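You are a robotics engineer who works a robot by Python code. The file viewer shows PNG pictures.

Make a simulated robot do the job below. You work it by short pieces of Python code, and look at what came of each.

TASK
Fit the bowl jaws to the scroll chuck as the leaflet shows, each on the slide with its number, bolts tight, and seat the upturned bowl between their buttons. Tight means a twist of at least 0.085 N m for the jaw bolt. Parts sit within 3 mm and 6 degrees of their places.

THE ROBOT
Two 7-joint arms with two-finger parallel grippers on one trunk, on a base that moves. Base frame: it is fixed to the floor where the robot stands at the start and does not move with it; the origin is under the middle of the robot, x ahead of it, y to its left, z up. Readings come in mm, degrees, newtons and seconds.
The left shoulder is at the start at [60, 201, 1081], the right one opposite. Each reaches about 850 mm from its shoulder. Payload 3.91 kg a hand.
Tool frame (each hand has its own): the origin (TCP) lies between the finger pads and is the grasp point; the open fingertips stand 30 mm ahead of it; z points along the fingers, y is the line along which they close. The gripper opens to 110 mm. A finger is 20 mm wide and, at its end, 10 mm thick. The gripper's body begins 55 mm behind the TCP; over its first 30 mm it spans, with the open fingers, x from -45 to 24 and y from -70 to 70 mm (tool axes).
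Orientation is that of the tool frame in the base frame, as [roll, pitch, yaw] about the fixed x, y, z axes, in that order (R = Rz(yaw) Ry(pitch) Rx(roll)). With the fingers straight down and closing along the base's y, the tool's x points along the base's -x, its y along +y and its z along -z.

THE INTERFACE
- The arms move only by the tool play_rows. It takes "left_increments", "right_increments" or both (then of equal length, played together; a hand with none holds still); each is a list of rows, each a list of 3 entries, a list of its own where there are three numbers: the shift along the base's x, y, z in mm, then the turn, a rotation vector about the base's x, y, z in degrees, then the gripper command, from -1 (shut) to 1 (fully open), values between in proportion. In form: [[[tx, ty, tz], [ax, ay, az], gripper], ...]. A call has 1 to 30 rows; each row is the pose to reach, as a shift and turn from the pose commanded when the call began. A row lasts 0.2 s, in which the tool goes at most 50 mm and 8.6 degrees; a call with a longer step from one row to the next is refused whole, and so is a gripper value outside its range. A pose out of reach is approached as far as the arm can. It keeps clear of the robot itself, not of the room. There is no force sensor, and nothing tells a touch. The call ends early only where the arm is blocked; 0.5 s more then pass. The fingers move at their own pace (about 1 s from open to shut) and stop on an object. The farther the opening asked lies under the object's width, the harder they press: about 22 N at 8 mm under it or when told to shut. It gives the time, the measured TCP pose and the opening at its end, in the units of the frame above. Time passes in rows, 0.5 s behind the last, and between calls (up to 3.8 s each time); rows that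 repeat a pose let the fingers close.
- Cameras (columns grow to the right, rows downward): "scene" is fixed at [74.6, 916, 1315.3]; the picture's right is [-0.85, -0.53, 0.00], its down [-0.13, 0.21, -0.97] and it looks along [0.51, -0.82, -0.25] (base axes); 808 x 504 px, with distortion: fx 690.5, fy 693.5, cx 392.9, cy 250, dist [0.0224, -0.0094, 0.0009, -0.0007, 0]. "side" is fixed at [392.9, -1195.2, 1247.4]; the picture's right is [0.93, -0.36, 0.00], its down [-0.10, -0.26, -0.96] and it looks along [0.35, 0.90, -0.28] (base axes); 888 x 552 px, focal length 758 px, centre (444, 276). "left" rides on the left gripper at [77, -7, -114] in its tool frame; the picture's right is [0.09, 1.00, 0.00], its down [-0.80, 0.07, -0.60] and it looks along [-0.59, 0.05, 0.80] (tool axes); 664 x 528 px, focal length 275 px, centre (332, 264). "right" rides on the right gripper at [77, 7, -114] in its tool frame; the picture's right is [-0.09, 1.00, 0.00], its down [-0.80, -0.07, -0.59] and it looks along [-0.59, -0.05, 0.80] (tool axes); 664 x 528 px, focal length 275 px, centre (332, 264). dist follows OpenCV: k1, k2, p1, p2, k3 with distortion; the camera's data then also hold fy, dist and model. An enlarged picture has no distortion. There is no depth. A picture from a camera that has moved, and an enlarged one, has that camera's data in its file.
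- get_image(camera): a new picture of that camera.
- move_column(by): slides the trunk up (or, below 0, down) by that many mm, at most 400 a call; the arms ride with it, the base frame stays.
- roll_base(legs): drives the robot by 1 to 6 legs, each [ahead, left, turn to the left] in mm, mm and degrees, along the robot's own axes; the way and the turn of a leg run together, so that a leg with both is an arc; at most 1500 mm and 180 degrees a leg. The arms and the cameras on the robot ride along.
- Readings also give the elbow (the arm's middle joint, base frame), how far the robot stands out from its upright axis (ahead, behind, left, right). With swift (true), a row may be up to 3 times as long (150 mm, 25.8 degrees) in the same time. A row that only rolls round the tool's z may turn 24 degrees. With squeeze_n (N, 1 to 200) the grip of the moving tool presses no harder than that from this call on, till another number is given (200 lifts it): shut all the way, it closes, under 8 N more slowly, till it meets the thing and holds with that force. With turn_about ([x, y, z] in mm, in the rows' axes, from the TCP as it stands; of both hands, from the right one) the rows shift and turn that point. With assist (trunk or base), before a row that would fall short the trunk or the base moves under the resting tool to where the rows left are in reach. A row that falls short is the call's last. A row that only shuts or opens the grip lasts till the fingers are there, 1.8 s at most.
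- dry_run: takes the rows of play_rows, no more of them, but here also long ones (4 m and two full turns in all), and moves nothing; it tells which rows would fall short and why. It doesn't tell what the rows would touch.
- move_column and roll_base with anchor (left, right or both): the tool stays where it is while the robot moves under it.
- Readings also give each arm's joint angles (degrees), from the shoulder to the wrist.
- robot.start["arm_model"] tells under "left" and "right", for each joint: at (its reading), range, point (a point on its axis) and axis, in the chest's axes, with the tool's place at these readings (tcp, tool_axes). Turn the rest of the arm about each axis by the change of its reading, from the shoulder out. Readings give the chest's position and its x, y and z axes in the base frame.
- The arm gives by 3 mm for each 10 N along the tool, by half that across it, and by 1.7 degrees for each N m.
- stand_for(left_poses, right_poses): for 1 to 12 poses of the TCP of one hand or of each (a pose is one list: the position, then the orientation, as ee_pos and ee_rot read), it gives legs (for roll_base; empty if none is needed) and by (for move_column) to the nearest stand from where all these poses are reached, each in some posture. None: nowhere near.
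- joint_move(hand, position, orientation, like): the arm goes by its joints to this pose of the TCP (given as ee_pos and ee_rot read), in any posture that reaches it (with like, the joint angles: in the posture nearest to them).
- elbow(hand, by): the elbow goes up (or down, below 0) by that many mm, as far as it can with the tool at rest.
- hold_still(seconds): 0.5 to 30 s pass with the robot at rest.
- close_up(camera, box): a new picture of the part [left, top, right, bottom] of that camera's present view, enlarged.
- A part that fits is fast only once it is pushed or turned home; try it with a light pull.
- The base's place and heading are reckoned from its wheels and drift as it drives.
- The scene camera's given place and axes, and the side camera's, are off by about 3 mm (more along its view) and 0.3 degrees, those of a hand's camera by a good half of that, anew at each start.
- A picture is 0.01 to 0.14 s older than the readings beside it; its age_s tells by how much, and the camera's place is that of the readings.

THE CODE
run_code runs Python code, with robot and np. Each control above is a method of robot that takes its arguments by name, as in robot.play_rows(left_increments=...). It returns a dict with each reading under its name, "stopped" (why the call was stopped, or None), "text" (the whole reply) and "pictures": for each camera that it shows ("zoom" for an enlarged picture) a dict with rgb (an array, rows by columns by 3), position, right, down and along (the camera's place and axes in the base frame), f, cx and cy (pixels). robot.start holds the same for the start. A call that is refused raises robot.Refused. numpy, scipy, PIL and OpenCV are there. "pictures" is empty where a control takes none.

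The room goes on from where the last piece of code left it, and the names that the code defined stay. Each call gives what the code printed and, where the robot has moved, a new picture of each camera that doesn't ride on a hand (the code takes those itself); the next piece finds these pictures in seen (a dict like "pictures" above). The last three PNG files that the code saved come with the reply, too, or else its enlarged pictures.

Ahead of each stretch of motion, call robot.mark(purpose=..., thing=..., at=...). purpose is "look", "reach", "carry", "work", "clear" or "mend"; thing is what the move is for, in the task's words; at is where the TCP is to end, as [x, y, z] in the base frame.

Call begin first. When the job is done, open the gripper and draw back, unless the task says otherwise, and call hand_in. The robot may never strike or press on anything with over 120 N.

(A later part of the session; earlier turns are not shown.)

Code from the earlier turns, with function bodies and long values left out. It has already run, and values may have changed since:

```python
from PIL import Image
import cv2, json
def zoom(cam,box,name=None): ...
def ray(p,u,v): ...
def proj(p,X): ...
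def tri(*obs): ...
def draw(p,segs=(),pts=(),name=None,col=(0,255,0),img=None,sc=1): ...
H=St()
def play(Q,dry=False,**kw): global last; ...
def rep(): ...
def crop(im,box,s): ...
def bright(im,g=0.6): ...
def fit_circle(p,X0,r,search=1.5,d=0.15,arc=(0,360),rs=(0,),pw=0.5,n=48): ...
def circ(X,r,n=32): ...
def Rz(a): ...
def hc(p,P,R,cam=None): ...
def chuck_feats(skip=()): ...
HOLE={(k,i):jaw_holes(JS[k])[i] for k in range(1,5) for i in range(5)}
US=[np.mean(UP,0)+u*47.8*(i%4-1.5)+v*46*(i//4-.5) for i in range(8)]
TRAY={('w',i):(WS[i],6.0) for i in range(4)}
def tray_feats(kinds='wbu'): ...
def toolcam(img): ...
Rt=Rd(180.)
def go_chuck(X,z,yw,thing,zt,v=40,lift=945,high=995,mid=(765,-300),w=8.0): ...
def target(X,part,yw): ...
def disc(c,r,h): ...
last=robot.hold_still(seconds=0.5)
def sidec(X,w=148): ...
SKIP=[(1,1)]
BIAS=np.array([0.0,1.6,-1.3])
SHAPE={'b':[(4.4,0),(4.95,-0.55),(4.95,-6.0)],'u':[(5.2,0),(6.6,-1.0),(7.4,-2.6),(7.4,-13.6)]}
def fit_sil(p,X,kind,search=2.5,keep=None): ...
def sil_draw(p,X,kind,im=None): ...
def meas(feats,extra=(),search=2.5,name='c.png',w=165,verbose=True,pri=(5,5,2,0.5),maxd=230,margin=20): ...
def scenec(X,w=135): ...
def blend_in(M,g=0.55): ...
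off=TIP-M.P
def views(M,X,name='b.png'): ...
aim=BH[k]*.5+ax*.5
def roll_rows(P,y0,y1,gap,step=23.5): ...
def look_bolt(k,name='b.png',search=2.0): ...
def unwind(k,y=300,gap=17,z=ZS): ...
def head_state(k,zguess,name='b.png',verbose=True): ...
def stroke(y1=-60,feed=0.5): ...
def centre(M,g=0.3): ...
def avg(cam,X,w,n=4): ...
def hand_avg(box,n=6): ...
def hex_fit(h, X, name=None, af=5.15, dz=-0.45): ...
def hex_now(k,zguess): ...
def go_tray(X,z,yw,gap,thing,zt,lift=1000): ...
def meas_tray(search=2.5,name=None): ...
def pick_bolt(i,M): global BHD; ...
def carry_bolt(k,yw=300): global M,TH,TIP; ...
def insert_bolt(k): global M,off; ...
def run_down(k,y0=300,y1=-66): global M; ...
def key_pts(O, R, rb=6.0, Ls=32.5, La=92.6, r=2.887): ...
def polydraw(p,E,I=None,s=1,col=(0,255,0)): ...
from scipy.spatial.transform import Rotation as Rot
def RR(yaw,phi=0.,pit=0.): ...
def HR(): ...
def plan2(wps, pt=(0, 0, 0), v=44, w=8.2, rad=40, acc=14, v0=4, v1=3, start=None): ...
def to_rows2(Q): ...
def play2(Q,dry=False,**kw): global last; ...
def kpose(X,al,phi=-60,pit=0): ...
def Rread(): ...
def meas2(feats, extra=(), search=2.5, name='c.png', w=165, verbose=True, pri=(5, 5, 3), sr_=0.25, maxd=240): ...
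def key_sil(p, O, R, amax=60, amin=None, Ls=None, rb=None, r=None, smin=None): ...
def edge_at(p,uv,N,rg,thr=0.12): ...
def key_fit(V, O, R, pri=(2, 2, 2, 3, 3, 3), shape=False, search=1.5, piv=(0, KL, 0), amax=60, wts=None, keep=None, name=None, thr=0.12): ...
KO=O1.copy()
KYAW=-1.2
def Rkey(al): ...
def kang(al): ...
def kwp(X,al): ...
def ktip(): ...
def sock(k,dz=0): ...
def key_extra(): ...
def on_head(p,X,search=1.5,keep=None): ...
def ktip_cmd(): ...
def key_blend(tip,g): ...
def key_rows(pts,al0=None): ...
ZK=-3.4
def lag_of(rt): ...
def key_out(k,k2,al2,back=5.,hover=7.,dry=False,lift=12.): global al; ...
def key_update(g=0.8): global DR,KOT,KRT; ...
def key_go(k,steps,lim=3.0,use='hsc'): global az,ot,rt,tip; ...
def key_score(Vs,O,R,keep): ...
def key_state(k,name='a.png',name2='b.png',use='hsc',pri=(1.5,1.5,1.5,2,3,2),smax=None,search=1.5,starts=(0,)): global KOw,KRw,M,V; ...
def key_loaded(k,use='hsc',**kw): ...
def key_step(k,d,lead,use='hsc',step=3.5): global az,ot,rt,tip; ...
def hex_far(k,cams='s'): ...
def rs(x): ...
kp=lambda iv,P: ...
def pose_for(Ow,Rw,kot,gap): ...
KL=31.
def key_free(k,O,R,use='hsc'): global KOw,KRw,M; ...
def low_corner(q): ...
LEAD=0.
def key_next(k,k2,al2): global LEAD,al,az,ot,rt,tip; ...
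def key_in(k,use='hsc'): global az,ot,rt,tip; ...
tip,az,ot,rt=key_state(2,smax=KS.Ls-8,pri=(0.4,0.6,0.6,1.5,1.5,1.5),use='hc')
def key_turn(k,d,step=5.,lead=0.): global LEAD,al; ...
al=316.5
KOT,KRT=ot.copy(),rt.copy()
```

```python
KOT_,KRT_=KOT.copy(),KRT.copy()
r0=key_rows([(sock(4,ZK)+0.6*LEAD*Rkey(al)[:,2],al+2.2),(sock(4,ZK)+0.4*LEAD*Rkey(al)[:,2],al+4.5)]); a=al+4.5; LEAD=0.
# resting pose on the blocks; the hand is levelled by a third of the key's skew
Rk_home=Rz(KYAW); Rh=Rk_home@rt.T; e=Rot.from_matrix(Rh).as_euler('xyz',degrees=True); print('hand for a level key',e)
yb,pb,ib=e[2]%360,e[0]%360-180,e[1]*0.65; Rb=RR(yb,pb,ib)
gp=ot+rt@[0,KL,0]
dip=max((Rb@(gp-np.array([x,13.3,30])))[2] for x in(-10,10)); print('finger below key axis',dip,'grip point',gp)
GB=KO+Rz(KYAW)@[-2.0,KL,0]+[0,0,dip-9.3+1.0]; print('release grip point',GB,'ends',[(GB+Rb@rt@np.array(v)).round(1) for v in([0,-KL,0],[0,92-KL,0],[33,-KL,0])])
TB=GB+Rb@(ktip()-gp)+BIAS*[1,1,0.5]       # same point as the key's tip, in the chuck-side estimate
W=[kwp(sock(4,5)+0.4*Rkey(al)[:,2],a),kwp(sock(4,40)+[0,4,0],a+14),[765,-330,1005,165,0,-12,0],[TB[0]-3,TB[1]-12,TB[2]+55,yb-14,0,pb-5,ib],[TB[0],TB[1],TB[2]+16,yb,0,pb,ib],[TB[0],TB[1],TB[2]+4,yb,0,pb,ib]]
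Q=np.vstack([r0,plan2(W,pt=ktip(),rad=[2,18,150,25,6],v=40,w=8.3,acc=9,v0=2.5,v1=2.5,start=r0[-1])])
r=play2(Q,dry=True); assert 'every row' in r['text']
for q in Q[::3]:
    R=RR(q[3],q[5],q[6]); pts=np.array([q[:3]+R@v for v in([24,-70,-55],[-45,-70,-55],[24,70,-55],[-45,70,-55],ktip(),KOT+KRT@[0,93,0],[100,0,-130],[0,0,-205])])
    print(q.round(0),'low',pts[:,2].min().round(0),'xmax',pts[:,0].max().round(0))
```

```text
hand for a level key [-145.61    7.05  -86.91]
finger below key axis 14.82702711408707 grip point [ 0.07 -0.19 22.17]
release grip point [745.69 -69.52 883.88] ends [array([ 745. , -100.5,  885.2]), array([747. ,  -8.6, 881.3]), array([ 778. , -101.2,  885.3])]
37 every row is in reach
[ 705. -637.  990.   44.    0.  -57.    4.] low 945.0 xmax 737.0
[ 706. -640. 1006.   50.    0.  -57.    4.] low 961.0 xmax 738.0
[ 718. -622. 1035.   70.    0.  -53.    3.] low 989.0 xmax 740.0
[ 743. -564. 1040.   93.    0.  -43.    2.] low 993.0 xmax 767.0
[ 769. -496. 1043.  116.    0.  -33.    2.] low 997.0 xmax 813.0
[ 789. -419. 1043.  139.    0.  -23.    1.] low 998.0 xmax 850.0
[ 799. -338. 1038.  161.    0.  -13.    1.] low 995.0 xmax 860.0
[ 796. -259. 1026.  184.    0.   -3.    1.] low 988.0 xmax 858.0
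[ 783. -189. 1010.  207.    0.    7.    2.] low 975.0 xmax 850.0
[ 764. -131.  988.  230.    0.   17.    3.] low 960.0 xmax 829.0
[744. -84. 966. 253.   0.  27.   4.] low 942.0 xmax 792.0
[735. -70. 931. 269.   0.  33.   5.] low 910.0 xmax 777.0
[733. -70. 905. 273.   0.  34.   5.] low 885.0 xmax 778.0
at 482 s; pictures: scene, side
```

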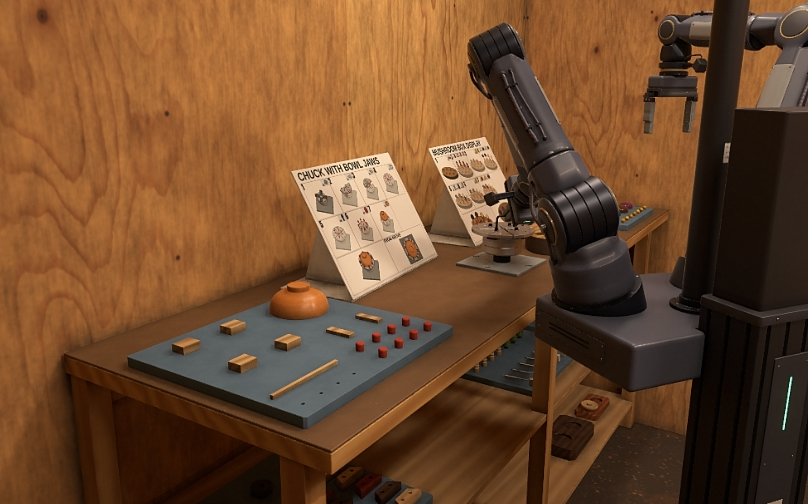

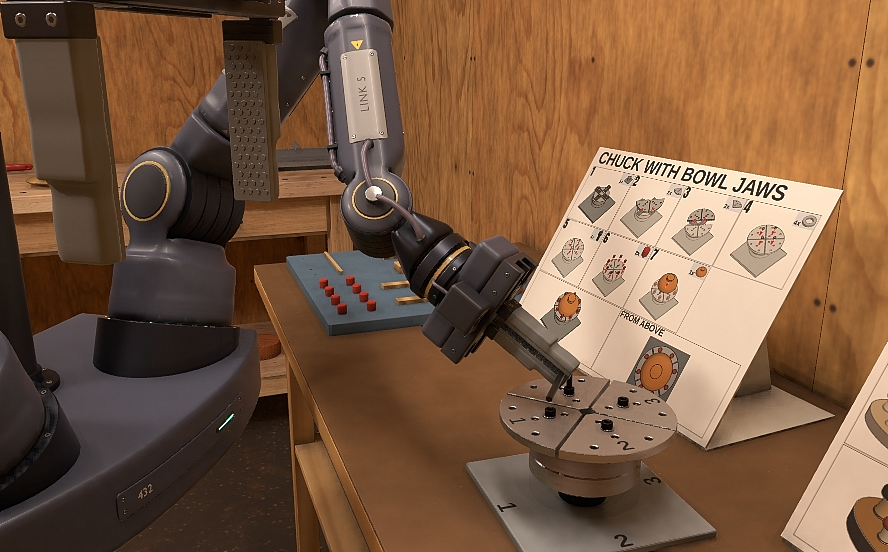

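```python
Qa=np.vstack([r0,plan2([kwp(sock(4,5)+0.4*Rkey(al)[:,2],a),kwp(sock(4,28)+[0,2,0],a+10),[742,-590,990,84,0,-47,3]],pt=ktip(),rad=[2,10],v=34,w=8.3,acc=9,v0=2.5,v1=12,start=r0[-1])])
Qb=plan2([[765,-330,1005,165,0,-12,0],[TB[0]-3,TB[1]-12,TB[2]+55,yb-14,0,pb-5,ib],[TB[0],TB[1],TB[2]+16,yb,0,pb,ib],[TB[0],TB[1],TB[2]+3,yb,0,pb,ib]],pt=ktip(),rad=[150,25,6],v=40,w=8.3,acc=11,v0=12,v1=2.5,start=Qa[-1])
print(len(Qa),len(Qb))
robot.mark(purpose='carry',thing='hex key',at=[float(a) for a in GB-Rb@gp])
play2(Qa); play2(Qb); rep()
H.p=H.p+[0.3,-0.1,1.95]
M=meas2(tray_feats('u'),search=4,name='c.png')
h=hc(hand_avg([235,105,415,248],3),M.P,M.R)
V=[h,avg('side',KO+[10,20,5],148),avg('scene',KO+[10,20,5],135)]
O2,R2,_=key_fit(V,M.P+M.R@ot,M.R@rt,pri=(1.5,1.5,1.5,3,3,3),amax=85,wts=[1,.4,.3],name='a.png',keep=lambda iv,P:(P[:,1]<18)|((P[:,1]>50)&(iv>0)))
print('key corner',O2,'home',KO,'tip',O2+R2@[33,0,0],'end',O2+R2@[0,92,0])
print('lowest finger corner',min((M.P+M.R@np.array([x,13.3,30]))[2] for x in(-10,10)))
Image.fromarray(np.hstack([hex_far(k,'s') for k in(1,2,3,4)])).save('b.png')
```

```text
10 29
t 490.9 cmd [733.11 -69.98 904.37] 273.09 | read [734.2, -60.7, 906.3] [-146.3, 4.5, -86.0] gap 4.5 q [42.1, 11.9, -33.9, 134.6, 129.6, 22.2, -74.0] chest z 1081.9
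hand off [-0.37  0.37 -0.73] turn off [-0.23  0.67 -0.09] n 3 median res 0.05 max 0.11
key shift [ 0.27  0.31 -1.01] turn [ 0.17 -0.15 -0.89] shape [33.1   8.4   2.73] n [126, 158, 92] res [0.076, 0.13, 0.15]
key corner [744.59 -98.43 887.66] home [ 747.04 -100.55  877.35] tip [777.57 -99.68 887.5 ] end [748.05  -6.59 883.57]
lowest finger corner 872.5758893999388
bolt 1 s hex corner 50.5 0.41
bolt 2 s hex corner 56.0 0.41
bolt 3 s hex corner 50.0 0.39
bolt 4 s hex corner 54.0 0.38
at 491 s; pictures: scene, side, c.png, a.png, b.png
```

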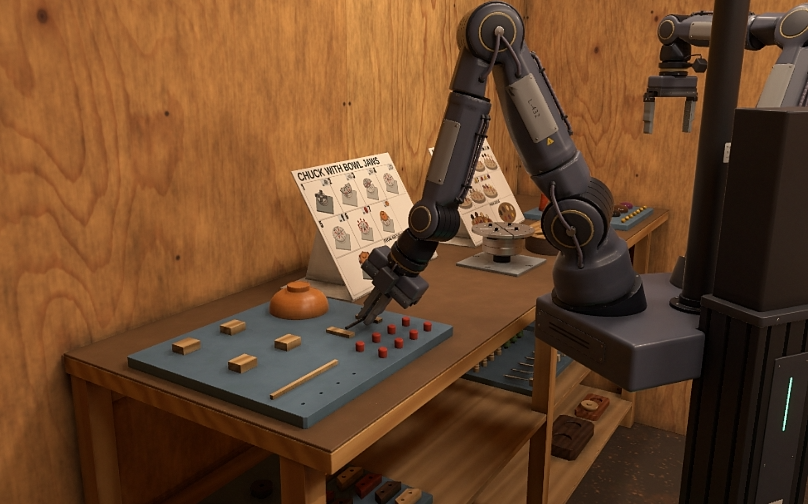

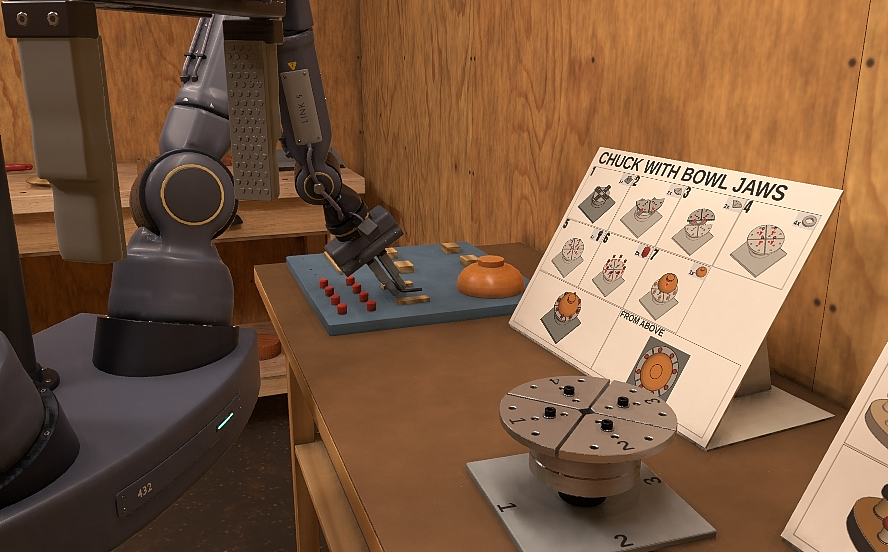

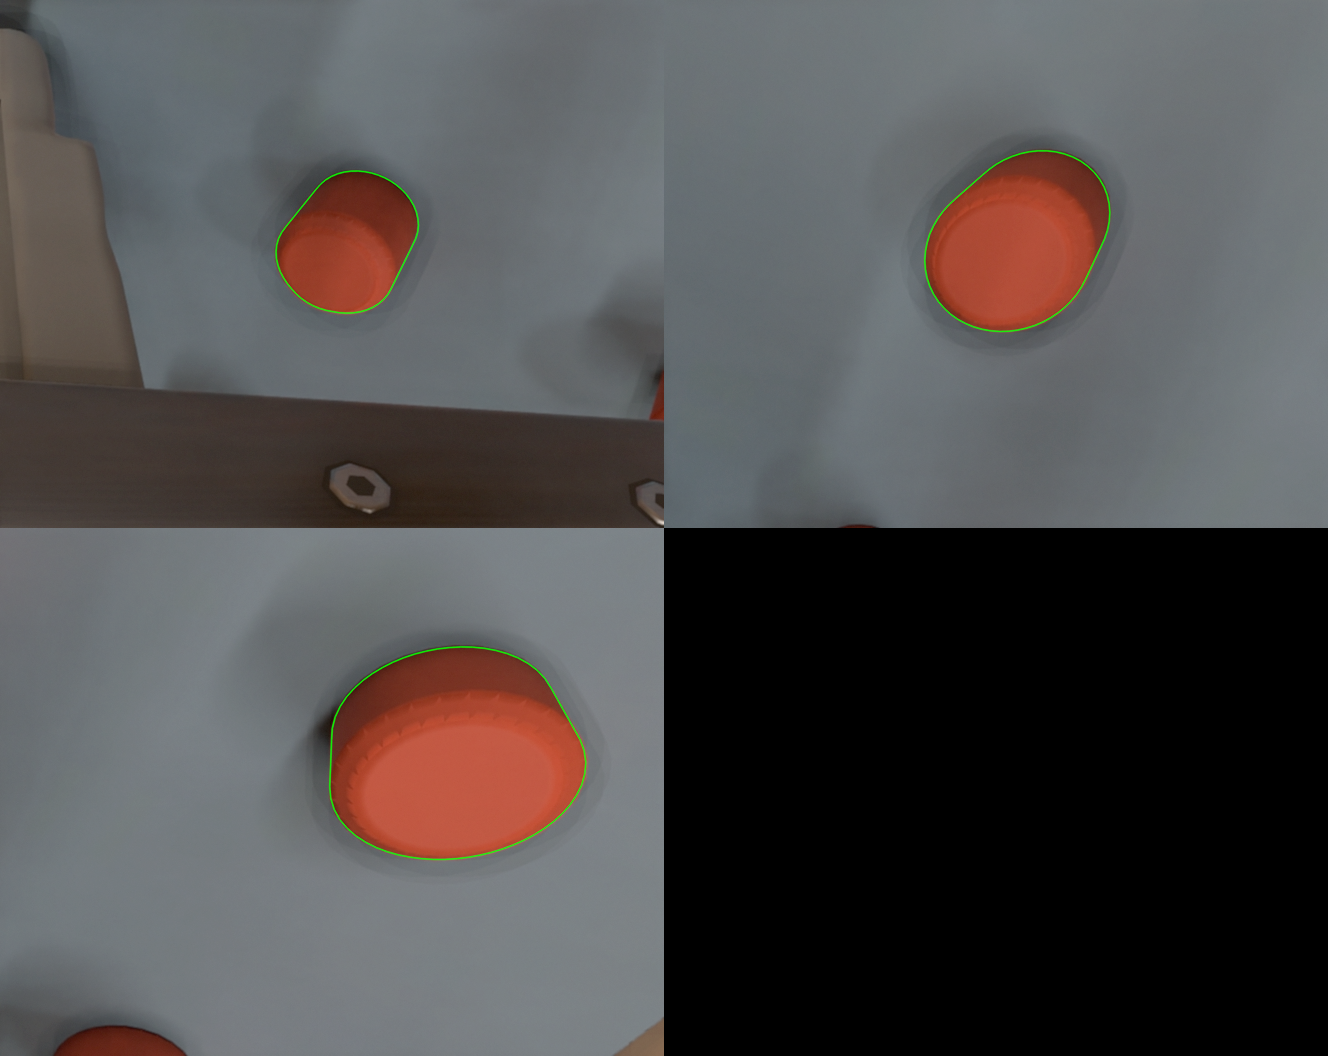

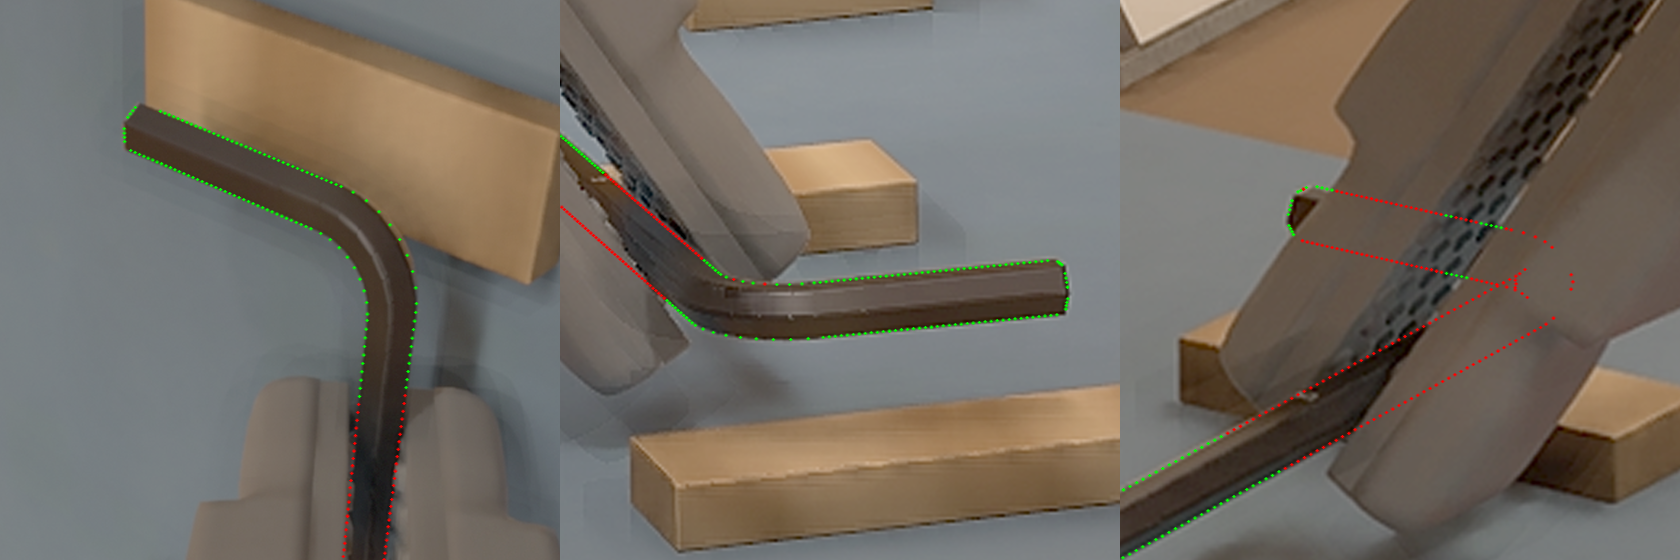

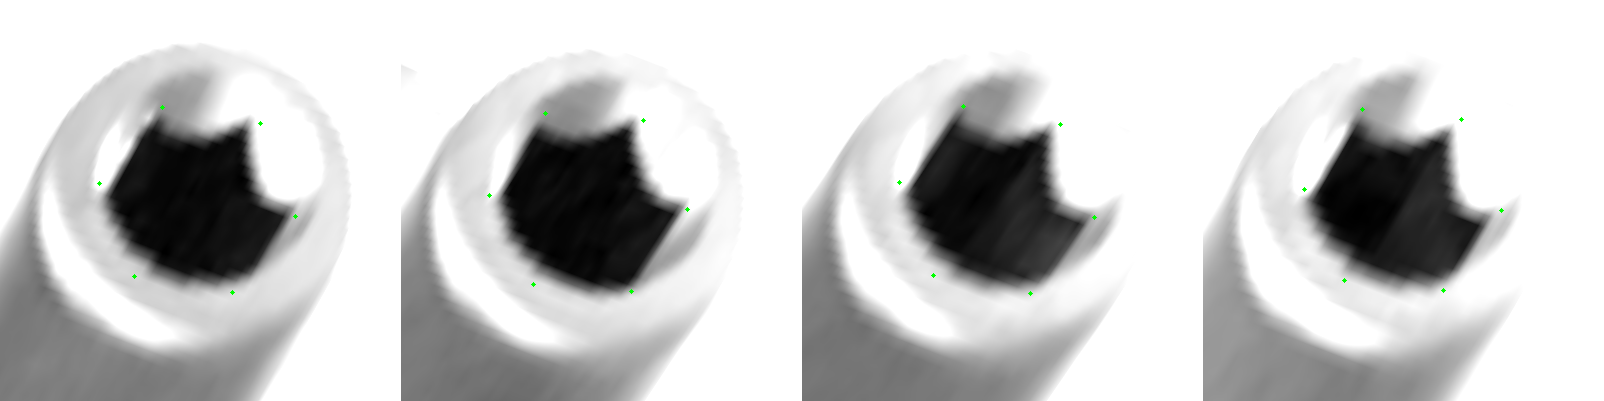

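```python
H.p=H.p+0.7*M.x[:3]
P=H.p+[0.3,-1.8,-3.6]; o=[H.yaw,0,H.phi,H.pit]; zt=HR()[:,2]
play2([[*(H.p+(P-H.p)*f),*o] for f in(0.45,0.85,1.0)]+[[*(P+[0,0,0.5]),H.yaw,10,H.phi,H.pit]]+[[*(P+[0,0,1.0]),H.yaw,10,H.phi,H.pit]]*2); rep()
V=[avg('side',KO+[10,30,5],148,2),avg('scene',KO+[10,30,5],135,2)]
Image.fromarray(np.hstack([bright(V[0]['rgb'],.6)[:500],bright(V[1]['rgb'],.6)[:500]])).save('a.png')
```

```text
t 492.4 cmd [733.45 -71.62 903.2 ] 273.09 | read [733.4, -63.0, 901.8] [-146.0, 4.2, -86.0] gap 9.2 q [41.9, 12.9, -34.2, 134.9, 130.7, 23.7, -74.8] chest z 1081.9
at 492 s; pictures: scene, side, a.png
```

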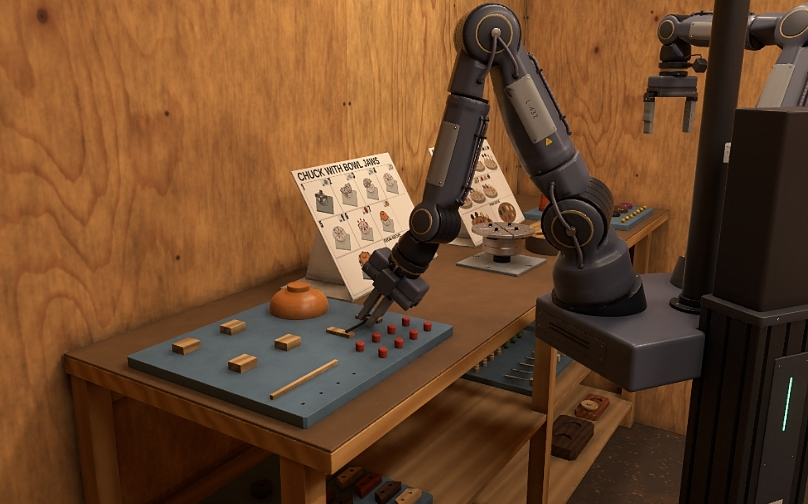

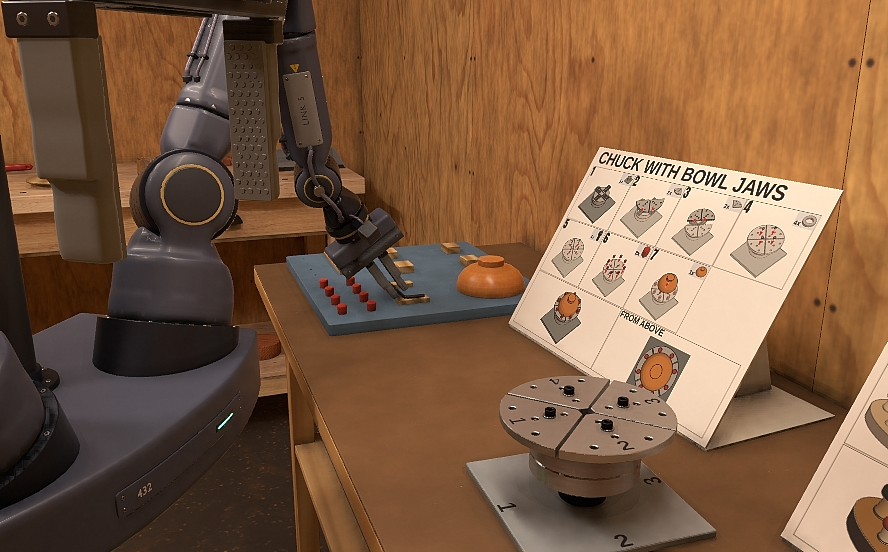

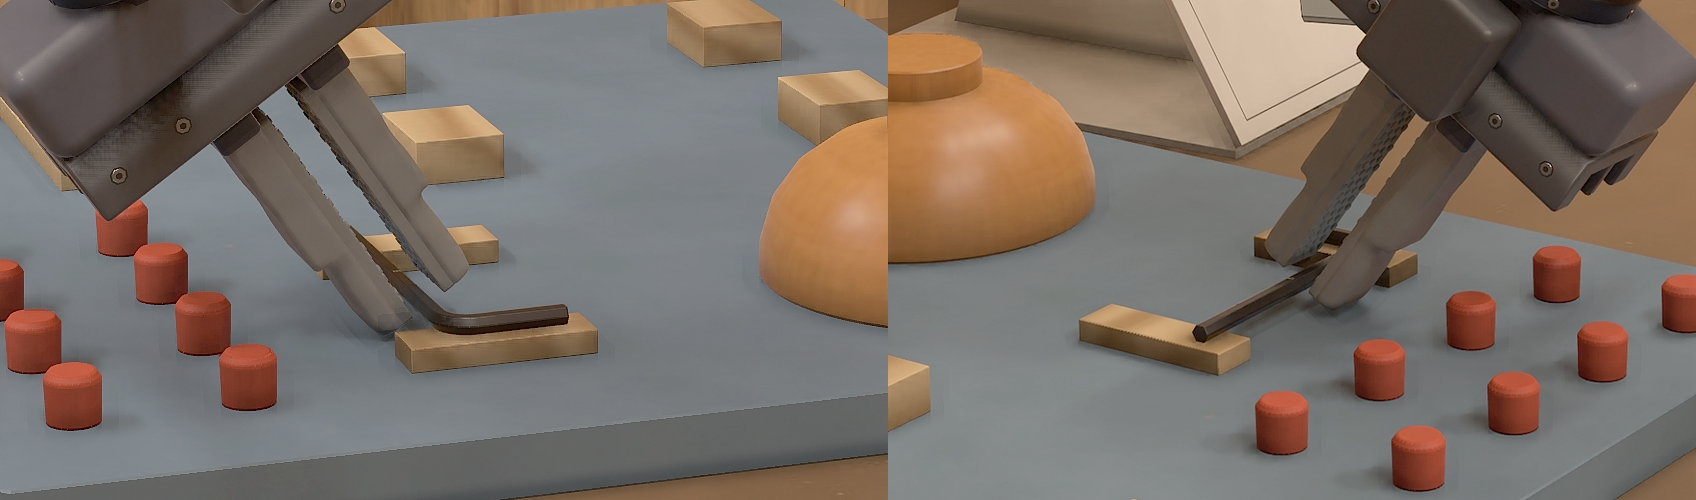

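```python
UY=236.; UZ=901.4
X=US[4]; f=H.p+HR()@[0,0,30]
robot.mark(purpose='clear',thing='hex key',at=[float(a) for a in H.p-26*zt])
Q=plan2([[*(f-26*zt),H.yaw,10,H.phi,H.pit],[X[0]+4,X[1]-25,912,UY+8,24,6,0],[X[0],X[1],900,UY,24,0,0],[X[0],X[1],888.5,UY,24,0,0]],pt=(0,0,30),rad=[10,25,6],v=30,w=7.5,acc=9,v0=3,v1=2)
r=play2(Q,dry=True); assert 'every row' in r['text']
robot.mark(purpose='reach',thing='button',at=[float(X[0]),float(X[1]),UZ])
play2(Q); rep()
M=meas2(tray_feats('u'),search=3,name='c.png')
O2,R2,_=key_fit([avg('side',KO+[10,30,0],148),avg('scene',KO+[10,30,0],135)],KO,Rz(KYAW),pri=(3,3,.5,.5,.5,3),amax=85,search=3,name='a.png'); print(O2-KO)
```

```text
12 every row is in reach
t 495.3 cmd [693.2   28.97 918.5 ] 236.0 | read [693.0, 36.4, 918.3] [179.5, 0.2, -122.8] gap 23.7 q [44.7, 17.2, -41.9, 107.1, 13.4, 40.5, -0.7] chest z 1081.9
hand off [-0.62 -0.27 -0.78] turn off [0.3  0.3  0.22] n 4 median res 0.04 max 0.08
key shift [ 1.17 -0.16 -0.2 ] turn [-0.44  0.03  0.65] shape [33.1   8.4   2.73] n [241, 32] res [0.064, 0.191]
[ 1.46 -0.18  0.  ]
at 495 s; pictures: scene, side, c.png, a.png
```

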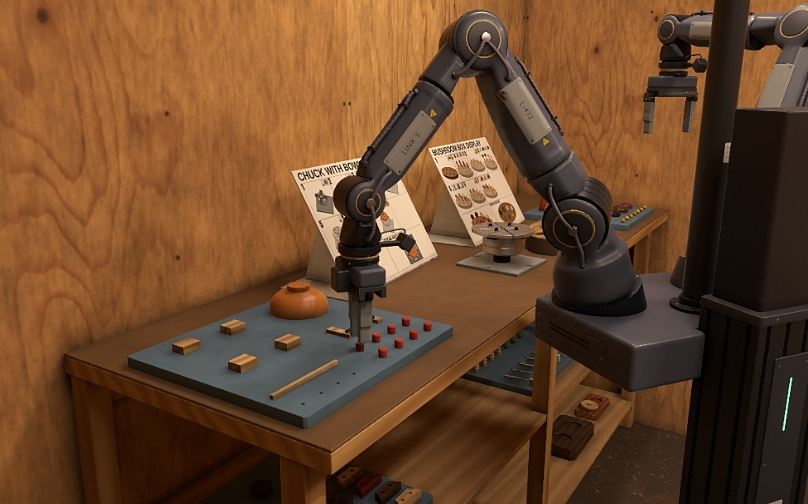

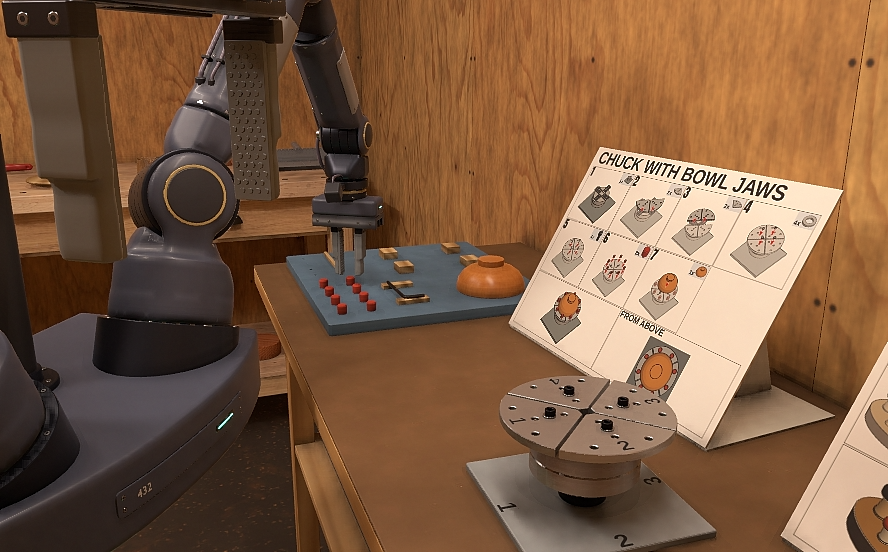

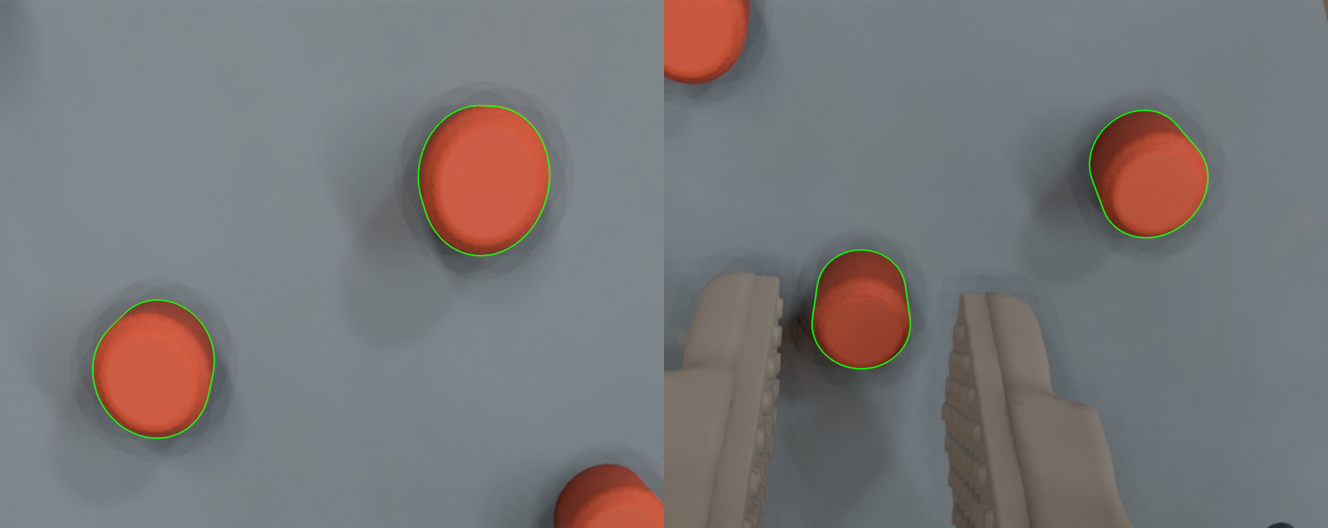

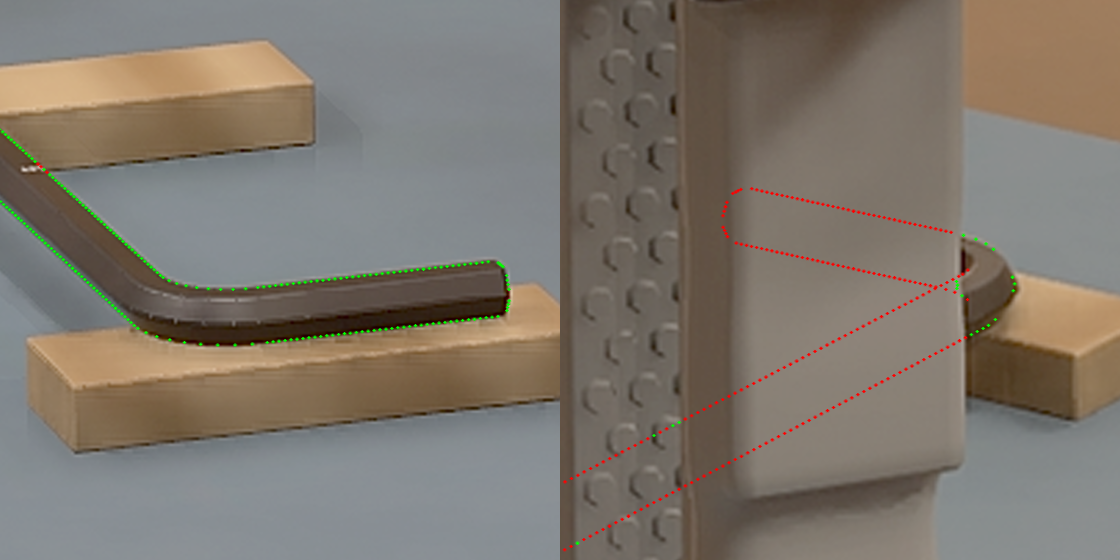

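```python
C0=np.array([735.29,-663.82])
for kk,v in HOLE.items():
    if kk[1]>=3: print(kk,v,round(np.degrees(np.arctan2(*(v[:2]-C0)[::-1]))%360,1),round(np.linalg.norm(v[:2]-C0),2))
hol=lambda a:min([kk for kk in HOLE if kk[1]>=3],key=lambda kk:abs((np.degrees(np.arctan2(*(HOLE[kk][:2]-C0)[::-1]))-a+180)%360-180))
ORDER=[hol(a) for a in(63.5,18.5,108.5,333.5,153.5,288.5,198.5,243.5)]; PICK=[4,0,5,1,6,2,7,3]; print(ORDER)
H.p=H.p+0.7*M.x[:3]; H.yaw+=0.15; H.phi=-0.3; H.pit=0.1
Q=plan2([[X[0],X[1],UZ+10,UY,24,0,0],[X[0],X[1],UZ,UY,24,0,0]],v=7,acc=4,rad=1.5,v0=2.5,v1=1.5); play2(Q)
def btn_in_hand(guess,name=None):
    q=toolcam(zoom('left',[265,160,385,255])); c,s_=fit_sil(q,Rt@guess,'u',2.0,keep=lambda n:np.abs(n[:,1])>0.35)
    if name: Image.fromarray(bright(sil_draw(q,c,'u'),.6)).save(name)
    return Rt.T@c
def grip_button(i):
    global UHD,M
    X=US[i]; M=meas_tray(1.8); e=X-M.P
    if np.linalg.norm(e[:2])>1.1 or abs(M.P[2]-UZ)>1.3:
        blend_in(M,0.7); rows=[[X[0],X[1],UZ,H.yaw,H.gap],[X[0],X[1],UZ,H.yaw,0]]; dz=UZ-X[2]
    else: dz=M.P[2]-X[2]; blend_in(M,0.4); rows=[[*H.p,H.yaw,0]]
    play(rows,squeeze_n=200); rep(); del TRAY['u',i]
    UHD=btn_in_hand(np.array([0,0,dz]),'b.png'); print('in hand',UHD)
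    assert np.linalg.norm(UHD[:2])<1.6 and 12<last['left_finger_gap']<15
grip_button(4)
def btn_extra(t): return [disc(t,7.4,14)+disc(t+[0,0,14],3,9)]
hk=ORDER[0]; H.p=H.p+BIAS+[-1.0,-0.3,0]
go_chuck(target(HOLE[hk],UHD,UY),997,UY,'button',975,v=45,lift=945,high=1012)
M=meas(chuck_feats(SKIP),extra=btn_extra(UHD),name='c.png',search=3)
V=views(M,M.P+M.R@(UHD+[0,0,18]),'a.png')
```

```text
(1, 3) [ 676.08 -634.39  941.04] 153.6 66.12
(1, 4) [ 672.84 -684.8   941.04] 198.6 65.88
(2, 3) [ 706.2  -722.13  941.04] 243.5 65.16
(2, 4) [ 756.59 -725.73  941.04] 289.0 65.47
(3, 3) [ 794.36 -693.26  941.04] 333.5 66.0
(3, 4) [ 798.52 -642.91  941.04] 18.3 66.6
(4, 3) [ 765.04 -605.22  941.04] 63.1 65.72
(4, 4) [ 714.69 -601.14  941.04] 108.2 65.98
[(4, 3), (3, 4), (4, 4), (3, 3), (1, 3), (2, 4), (1, 4), (2, 3)]
hand off [ 1.16  0.84  0.01  0.27 -0.   -0.02] n 5 median res 0.07 max 0.18
t 497.3 cmd [693.2   28.97 901.4 ] 236.19 | read [693.0, 36.6, 901.9] [179.8, -0.2, -122.9] gap 13.3 q [47.0, 19.6, -40.1, 107.1, 16.4, 38.6, -3.1] chest z 1081.9
in hand [-0.74  0.06 19.96]
every row is in reach
21
t 502.6 cmd [ 764.68 -605.87  997.  ] 236.0 | read [773.6, -599.7, 1000.4] [179.8, -0.1, -123.2] gap 13.3 q [-23.6, 44.8, -13.2, 76.7, -11.2, 64.6, 110.0] chest z 1081.8
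hand off [ 0.69 -1.97  1.02 -0.15  0.02  0.  ] n 11 median res 0.12 max 0.7
at 503 s; pictures: scene, side, b.png, c.png, a.png
```

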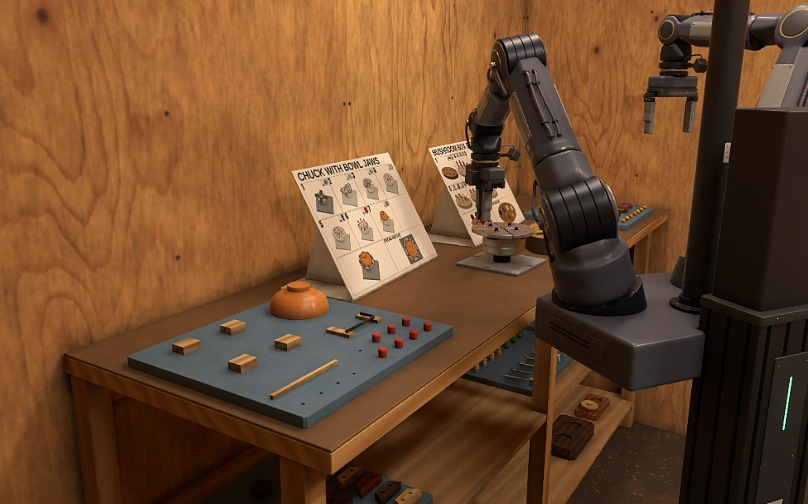

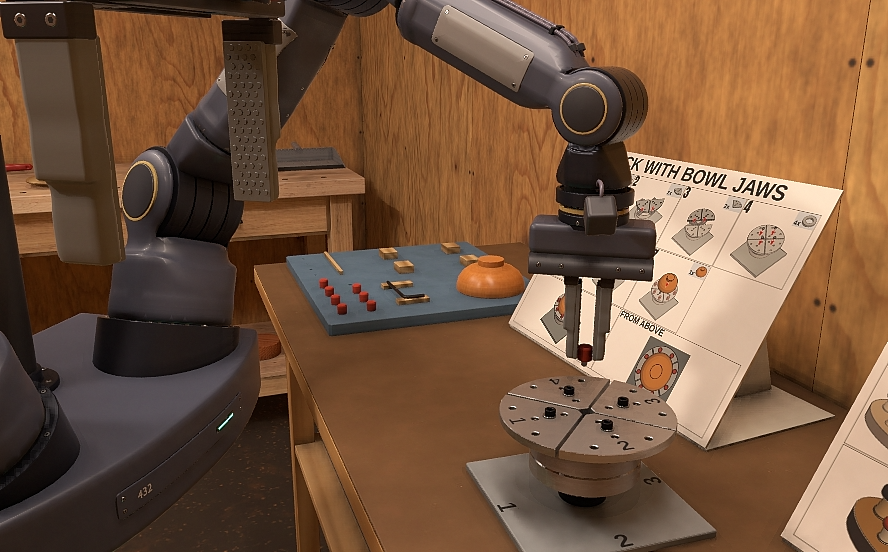

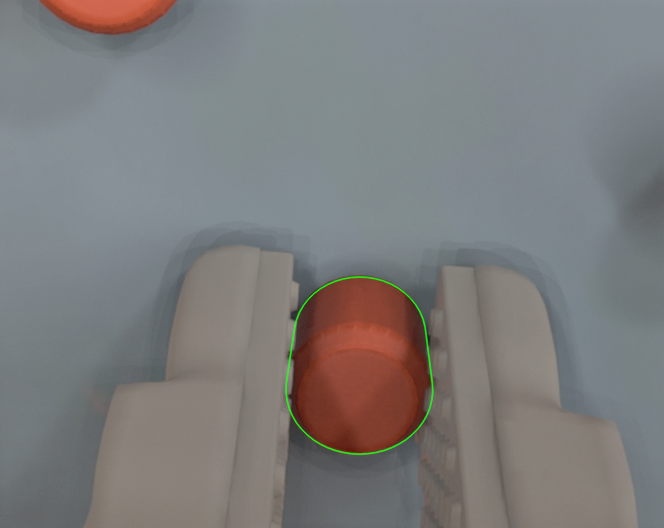

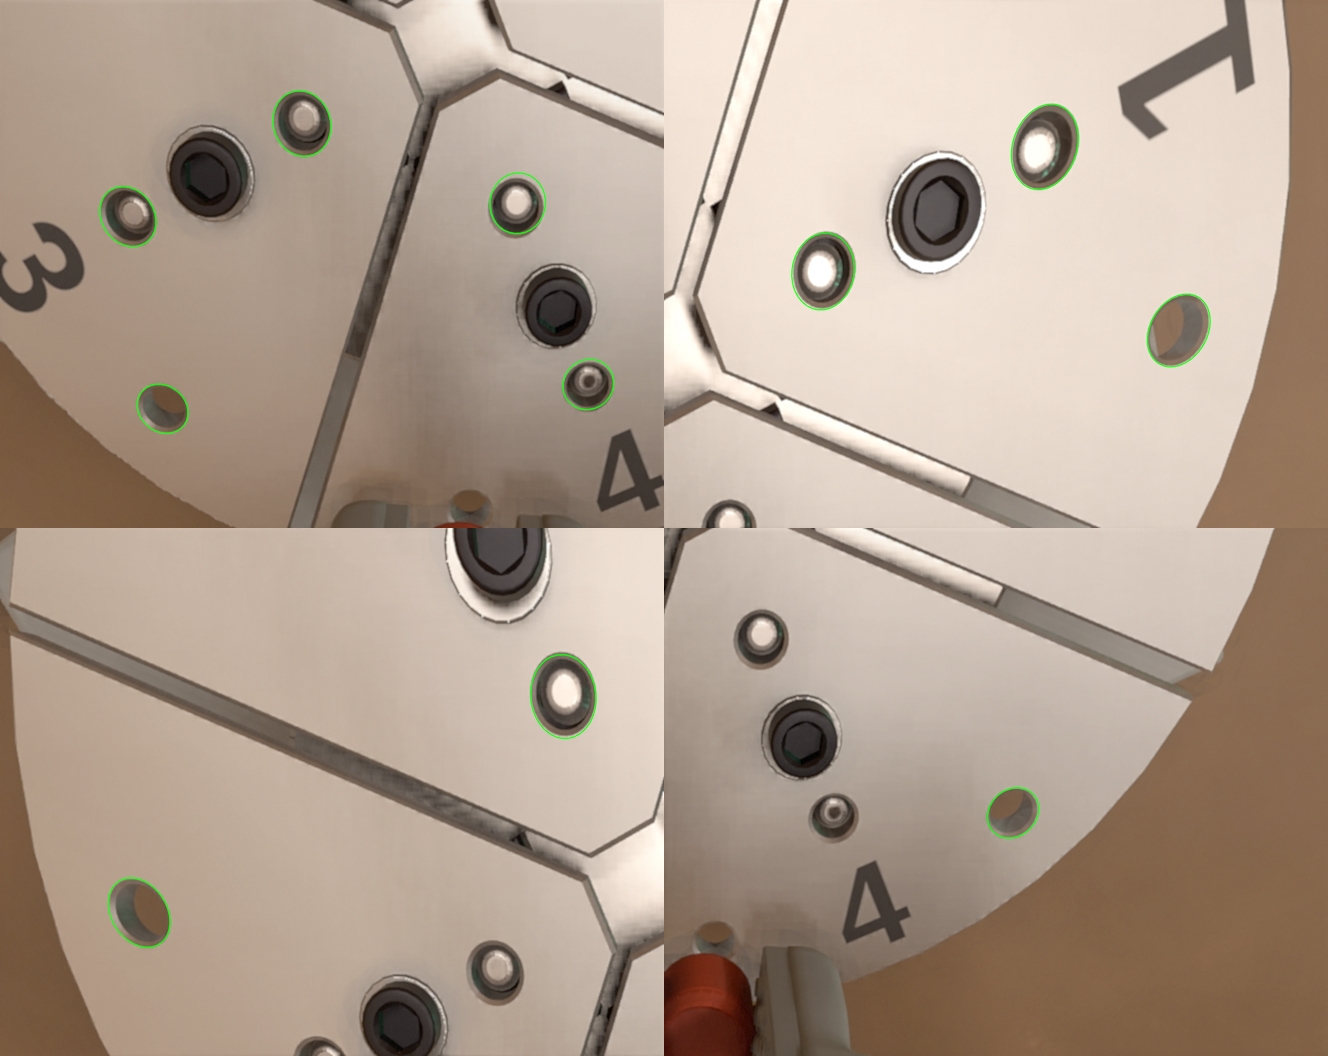

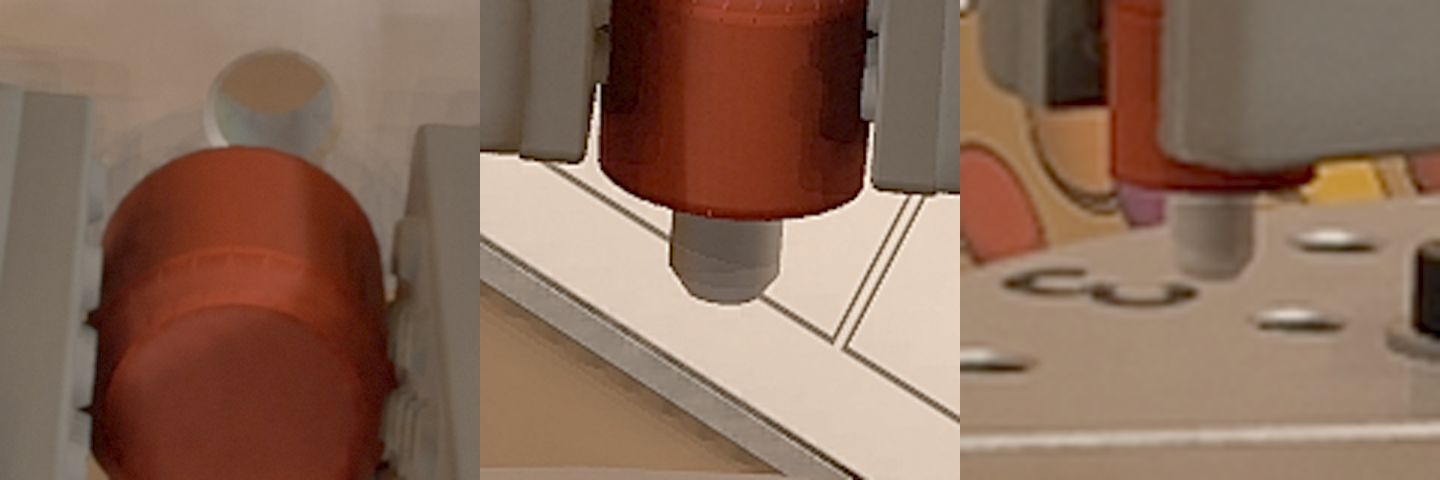

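```python
SHAPE['p']=[(2.1,0),(2.95,1.6),(2.95,5.0)]
def btn_state(hk,name='a.png',hole=True):
    global M
    M=meas(chuck_feats(SKIP)+placed_feats(),extra=btn_extra(UHD),name=None,search=3)
    X=M.P+M.R@UHD; Hh=HOLE[hk]
    V={'h':hc(zoom('left',[265,150,385,245]),M.P,M.R),'s':sidec(X+[0,0,-20]),'c':scenec(X+[0,0,-20])}
    ch,_=fit_sil(V['h'],X,'u',1.5,keep=lambda n:np.abs(n[:,1])>0.35)
    cs,_=fit_sil(V['s'],X,'u',1.5); cc,_=fit_sil(V['c'],X,'u',1.5,keep=lambda n:n[:,1]>0.5)
    Xb,miss=tri((V['h'],*proj(V['h'],ch)),(V['s'],*proj(V['s'],cs)))
    tp=Xb+[0,0,-20.8]; ct,_=fit_sil(V['s'],tp,'p',1.5,keep=lambda n:n[:,1]>-0.2); o,d=ray(V['s'],*proj(V['s'],ct)); t=((tp-o)[:2]@d[:2])/(d[:2]@d[:2]); tps=o+t*d
    hs=fit_circle(V['s'],Hh,3.9,search=1.2)[0]
    th=np.degrees(np.arctan2(M.R[1,0],M.R[0,0])); hh=fit_circle(V['h'],Hh,3.9,search=1.0,arc=(th-95,th+95),n=30)[0]
    rs=V['s']['right']
    print('button top',Xb,'miss',miss,'vs hand guess',Xb-X,'| peg tip vs axis',tps-tp,'| hole by hand',(hh-Hh)[:2],'by side',(hs-Hh)[:2],'(across',round(float((hs-Hh)@rs),2),') | button - hole',Xb-Hh)
    if name:
        T=[]
        for v,s,c in(('h',2,(X+Hh)/2+[0,0,8]),('s',2,(X+Hh)/2),('c',4,(X+Hh)/2)):
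            I=draw(V[v],circ(Hh,3.9)); sil_draw(V[v],Xb,'u',I)
            if v=='s': sil_draw(V[v],tps,'p',I)
            u,w=proj(V[v],c).round().astype(int); hh_=280//s; im=cv2.copyMakeBorder(I,200,200,200,200,cv2.BORDER_CONSTANT)
            T.append(crop(im,(u+200-hh_*3//4,w+200-hh_,u+200+hh_*3//4,w+200+hh_),s))
        Image.fromarray(bright(np.hstack(T),.65)).save(name)
    return Xb,tps,hh,hs
PLACED={}
def placed_feats(): return [(v,7.4,('u',100+i)) for i,v in enumerate(PLACED.values())]
Xb,tps,hh,hs=btn_state(hk)
```

```text
hand off [ 0.69 -1.97  1.02 -0.15  0.02  0.  ] n 11 median res 0.12 max 0.7
button top [ 765.74 -607.5   978.28] miss [0.15, 0.15] vs hand guess [ 0.07 -0.33  0.21] | peg tip vs axis [-0.01  0.01  0.05] | hole by hand [0.03 0.72] by side [-0.2   0.31] (across -0.3 ) | button - hole [ 0.69 -2.28 37.23]
at 503 s; pictures: a.png
```

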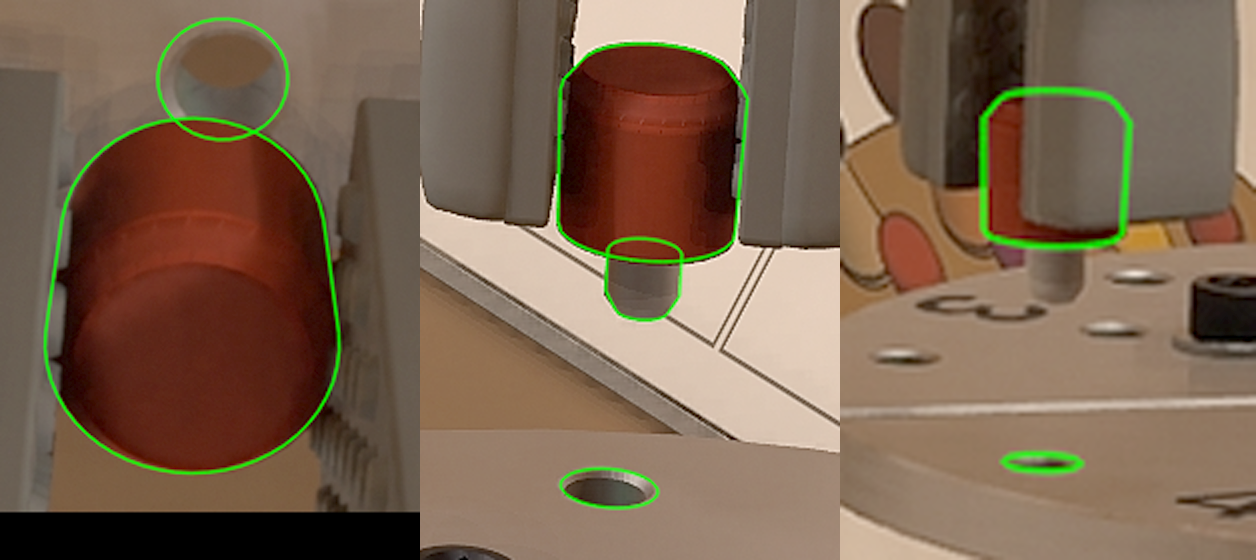

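```python
def btn_insert(hk,Xb,hh,hs,push=2.5):
    global M,off,aim
    aim=HOLE[hk]*.25+hh*.45+hs*.3; aim[2]=HOLE[hk][2]
    off=0.7*Xb+0.3*(M.P+M.R@UHD)-M.P; off[2]=Xb[2]-M.P[2]; blend_in(M,0.7); T=aim-off
    z0=H.p[2]; z1=T[2]+20.8-1.3; d=z0-z1
    play([[T[0]+(H.p[0]-T[0])*g,T[1]+(H.p[1]-T[1])*g,z1+d*f,H.yaw,0] for f,g in(((.8,.4),(.52,0),(.28,0),(.1,0),(0,0)) if d>11 else((.7,.2),(.38,0),(.12,0),(0,0)))])
    M=meas(chuck_feats(SKIP)+placed_feats(),extra=btn_extra(UHD),name=None,search=2); e=M.P+off-aim-[0,0,20.8]; hd=btn_in_hand(UHD)
    print('tip - hole',e,'button moved',hd-UHD)
    assert np.linalg.norm(e[:2])<1.9 and np.linalg.norm(hd-UHD)<0.6
    H.p=H.p+M.x[:3]*[.5,.5,.3]; z0=H.p[2]; z1=T[2]+13.7-push
    play([[T[0],T[1],z0+(z1-z0)*f,H.yaw,0] for f in(.1,.33,.6,.83,1)]); rep()
    return btn_seated(hk)
def btn_seated(hk,name='b.png'):
    global M
    M=meas(chuck_feats(SKIP+[hk])+placed_feats(),extra=btn_extra(UHD),name=None,search=3); hd=btn_in_hand(UHD); X=M.P+off
    sd=sidec(X+[0,0,-8]); c,_=fit_sil(sd,X,'u',1.5); o,d=ray(sd,*proj(sd,c)); t=((aim-o)[:2]@d[:2])/(d[:2]@d[:2]); zs=(o+t*d)[2]
    print('top by hand',X-aim,'by side',round(zs-aim[2],2),'pressed by',round(M.x[2],2),'button moved',hd-UHD)
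    views(M,X+[0,0,-11],name); return X[2]-aim[2],zs-aim[2]
hb,hsd=btn_insert(hk,Xb,hh,hs)
```

```text
hand off [ 0.27  0.12  0.74 -0.03  0.    0.01] n 11 median res 0.14 max 0.69
tip - hole [ 0.27  0.12 -0.56] button moved [ 0.1  -0.16  0.  ]
t 505.4 cmd [ 764.65 -605.24  971.99] 235.89 | read [772.9, -595.5, 976.4] [179.8, 0.0, -123.2] gap 13.3 q [-22.9, 46.3, -13.5, 78.5, -11.1, 61.2, 109.9] chest z 1080.4
hand off [ 0.25  0.12  3.57 -0.03  0.02  0.01] n 11 median res 0.12 max 0.68
top by hand [ 0.25  0.12 14.77] by side 14.84 pressed by 3.57 button moved [ 0.11 -0.11  0.  ]
at 505 s; pictures: scene, side, b.png
```

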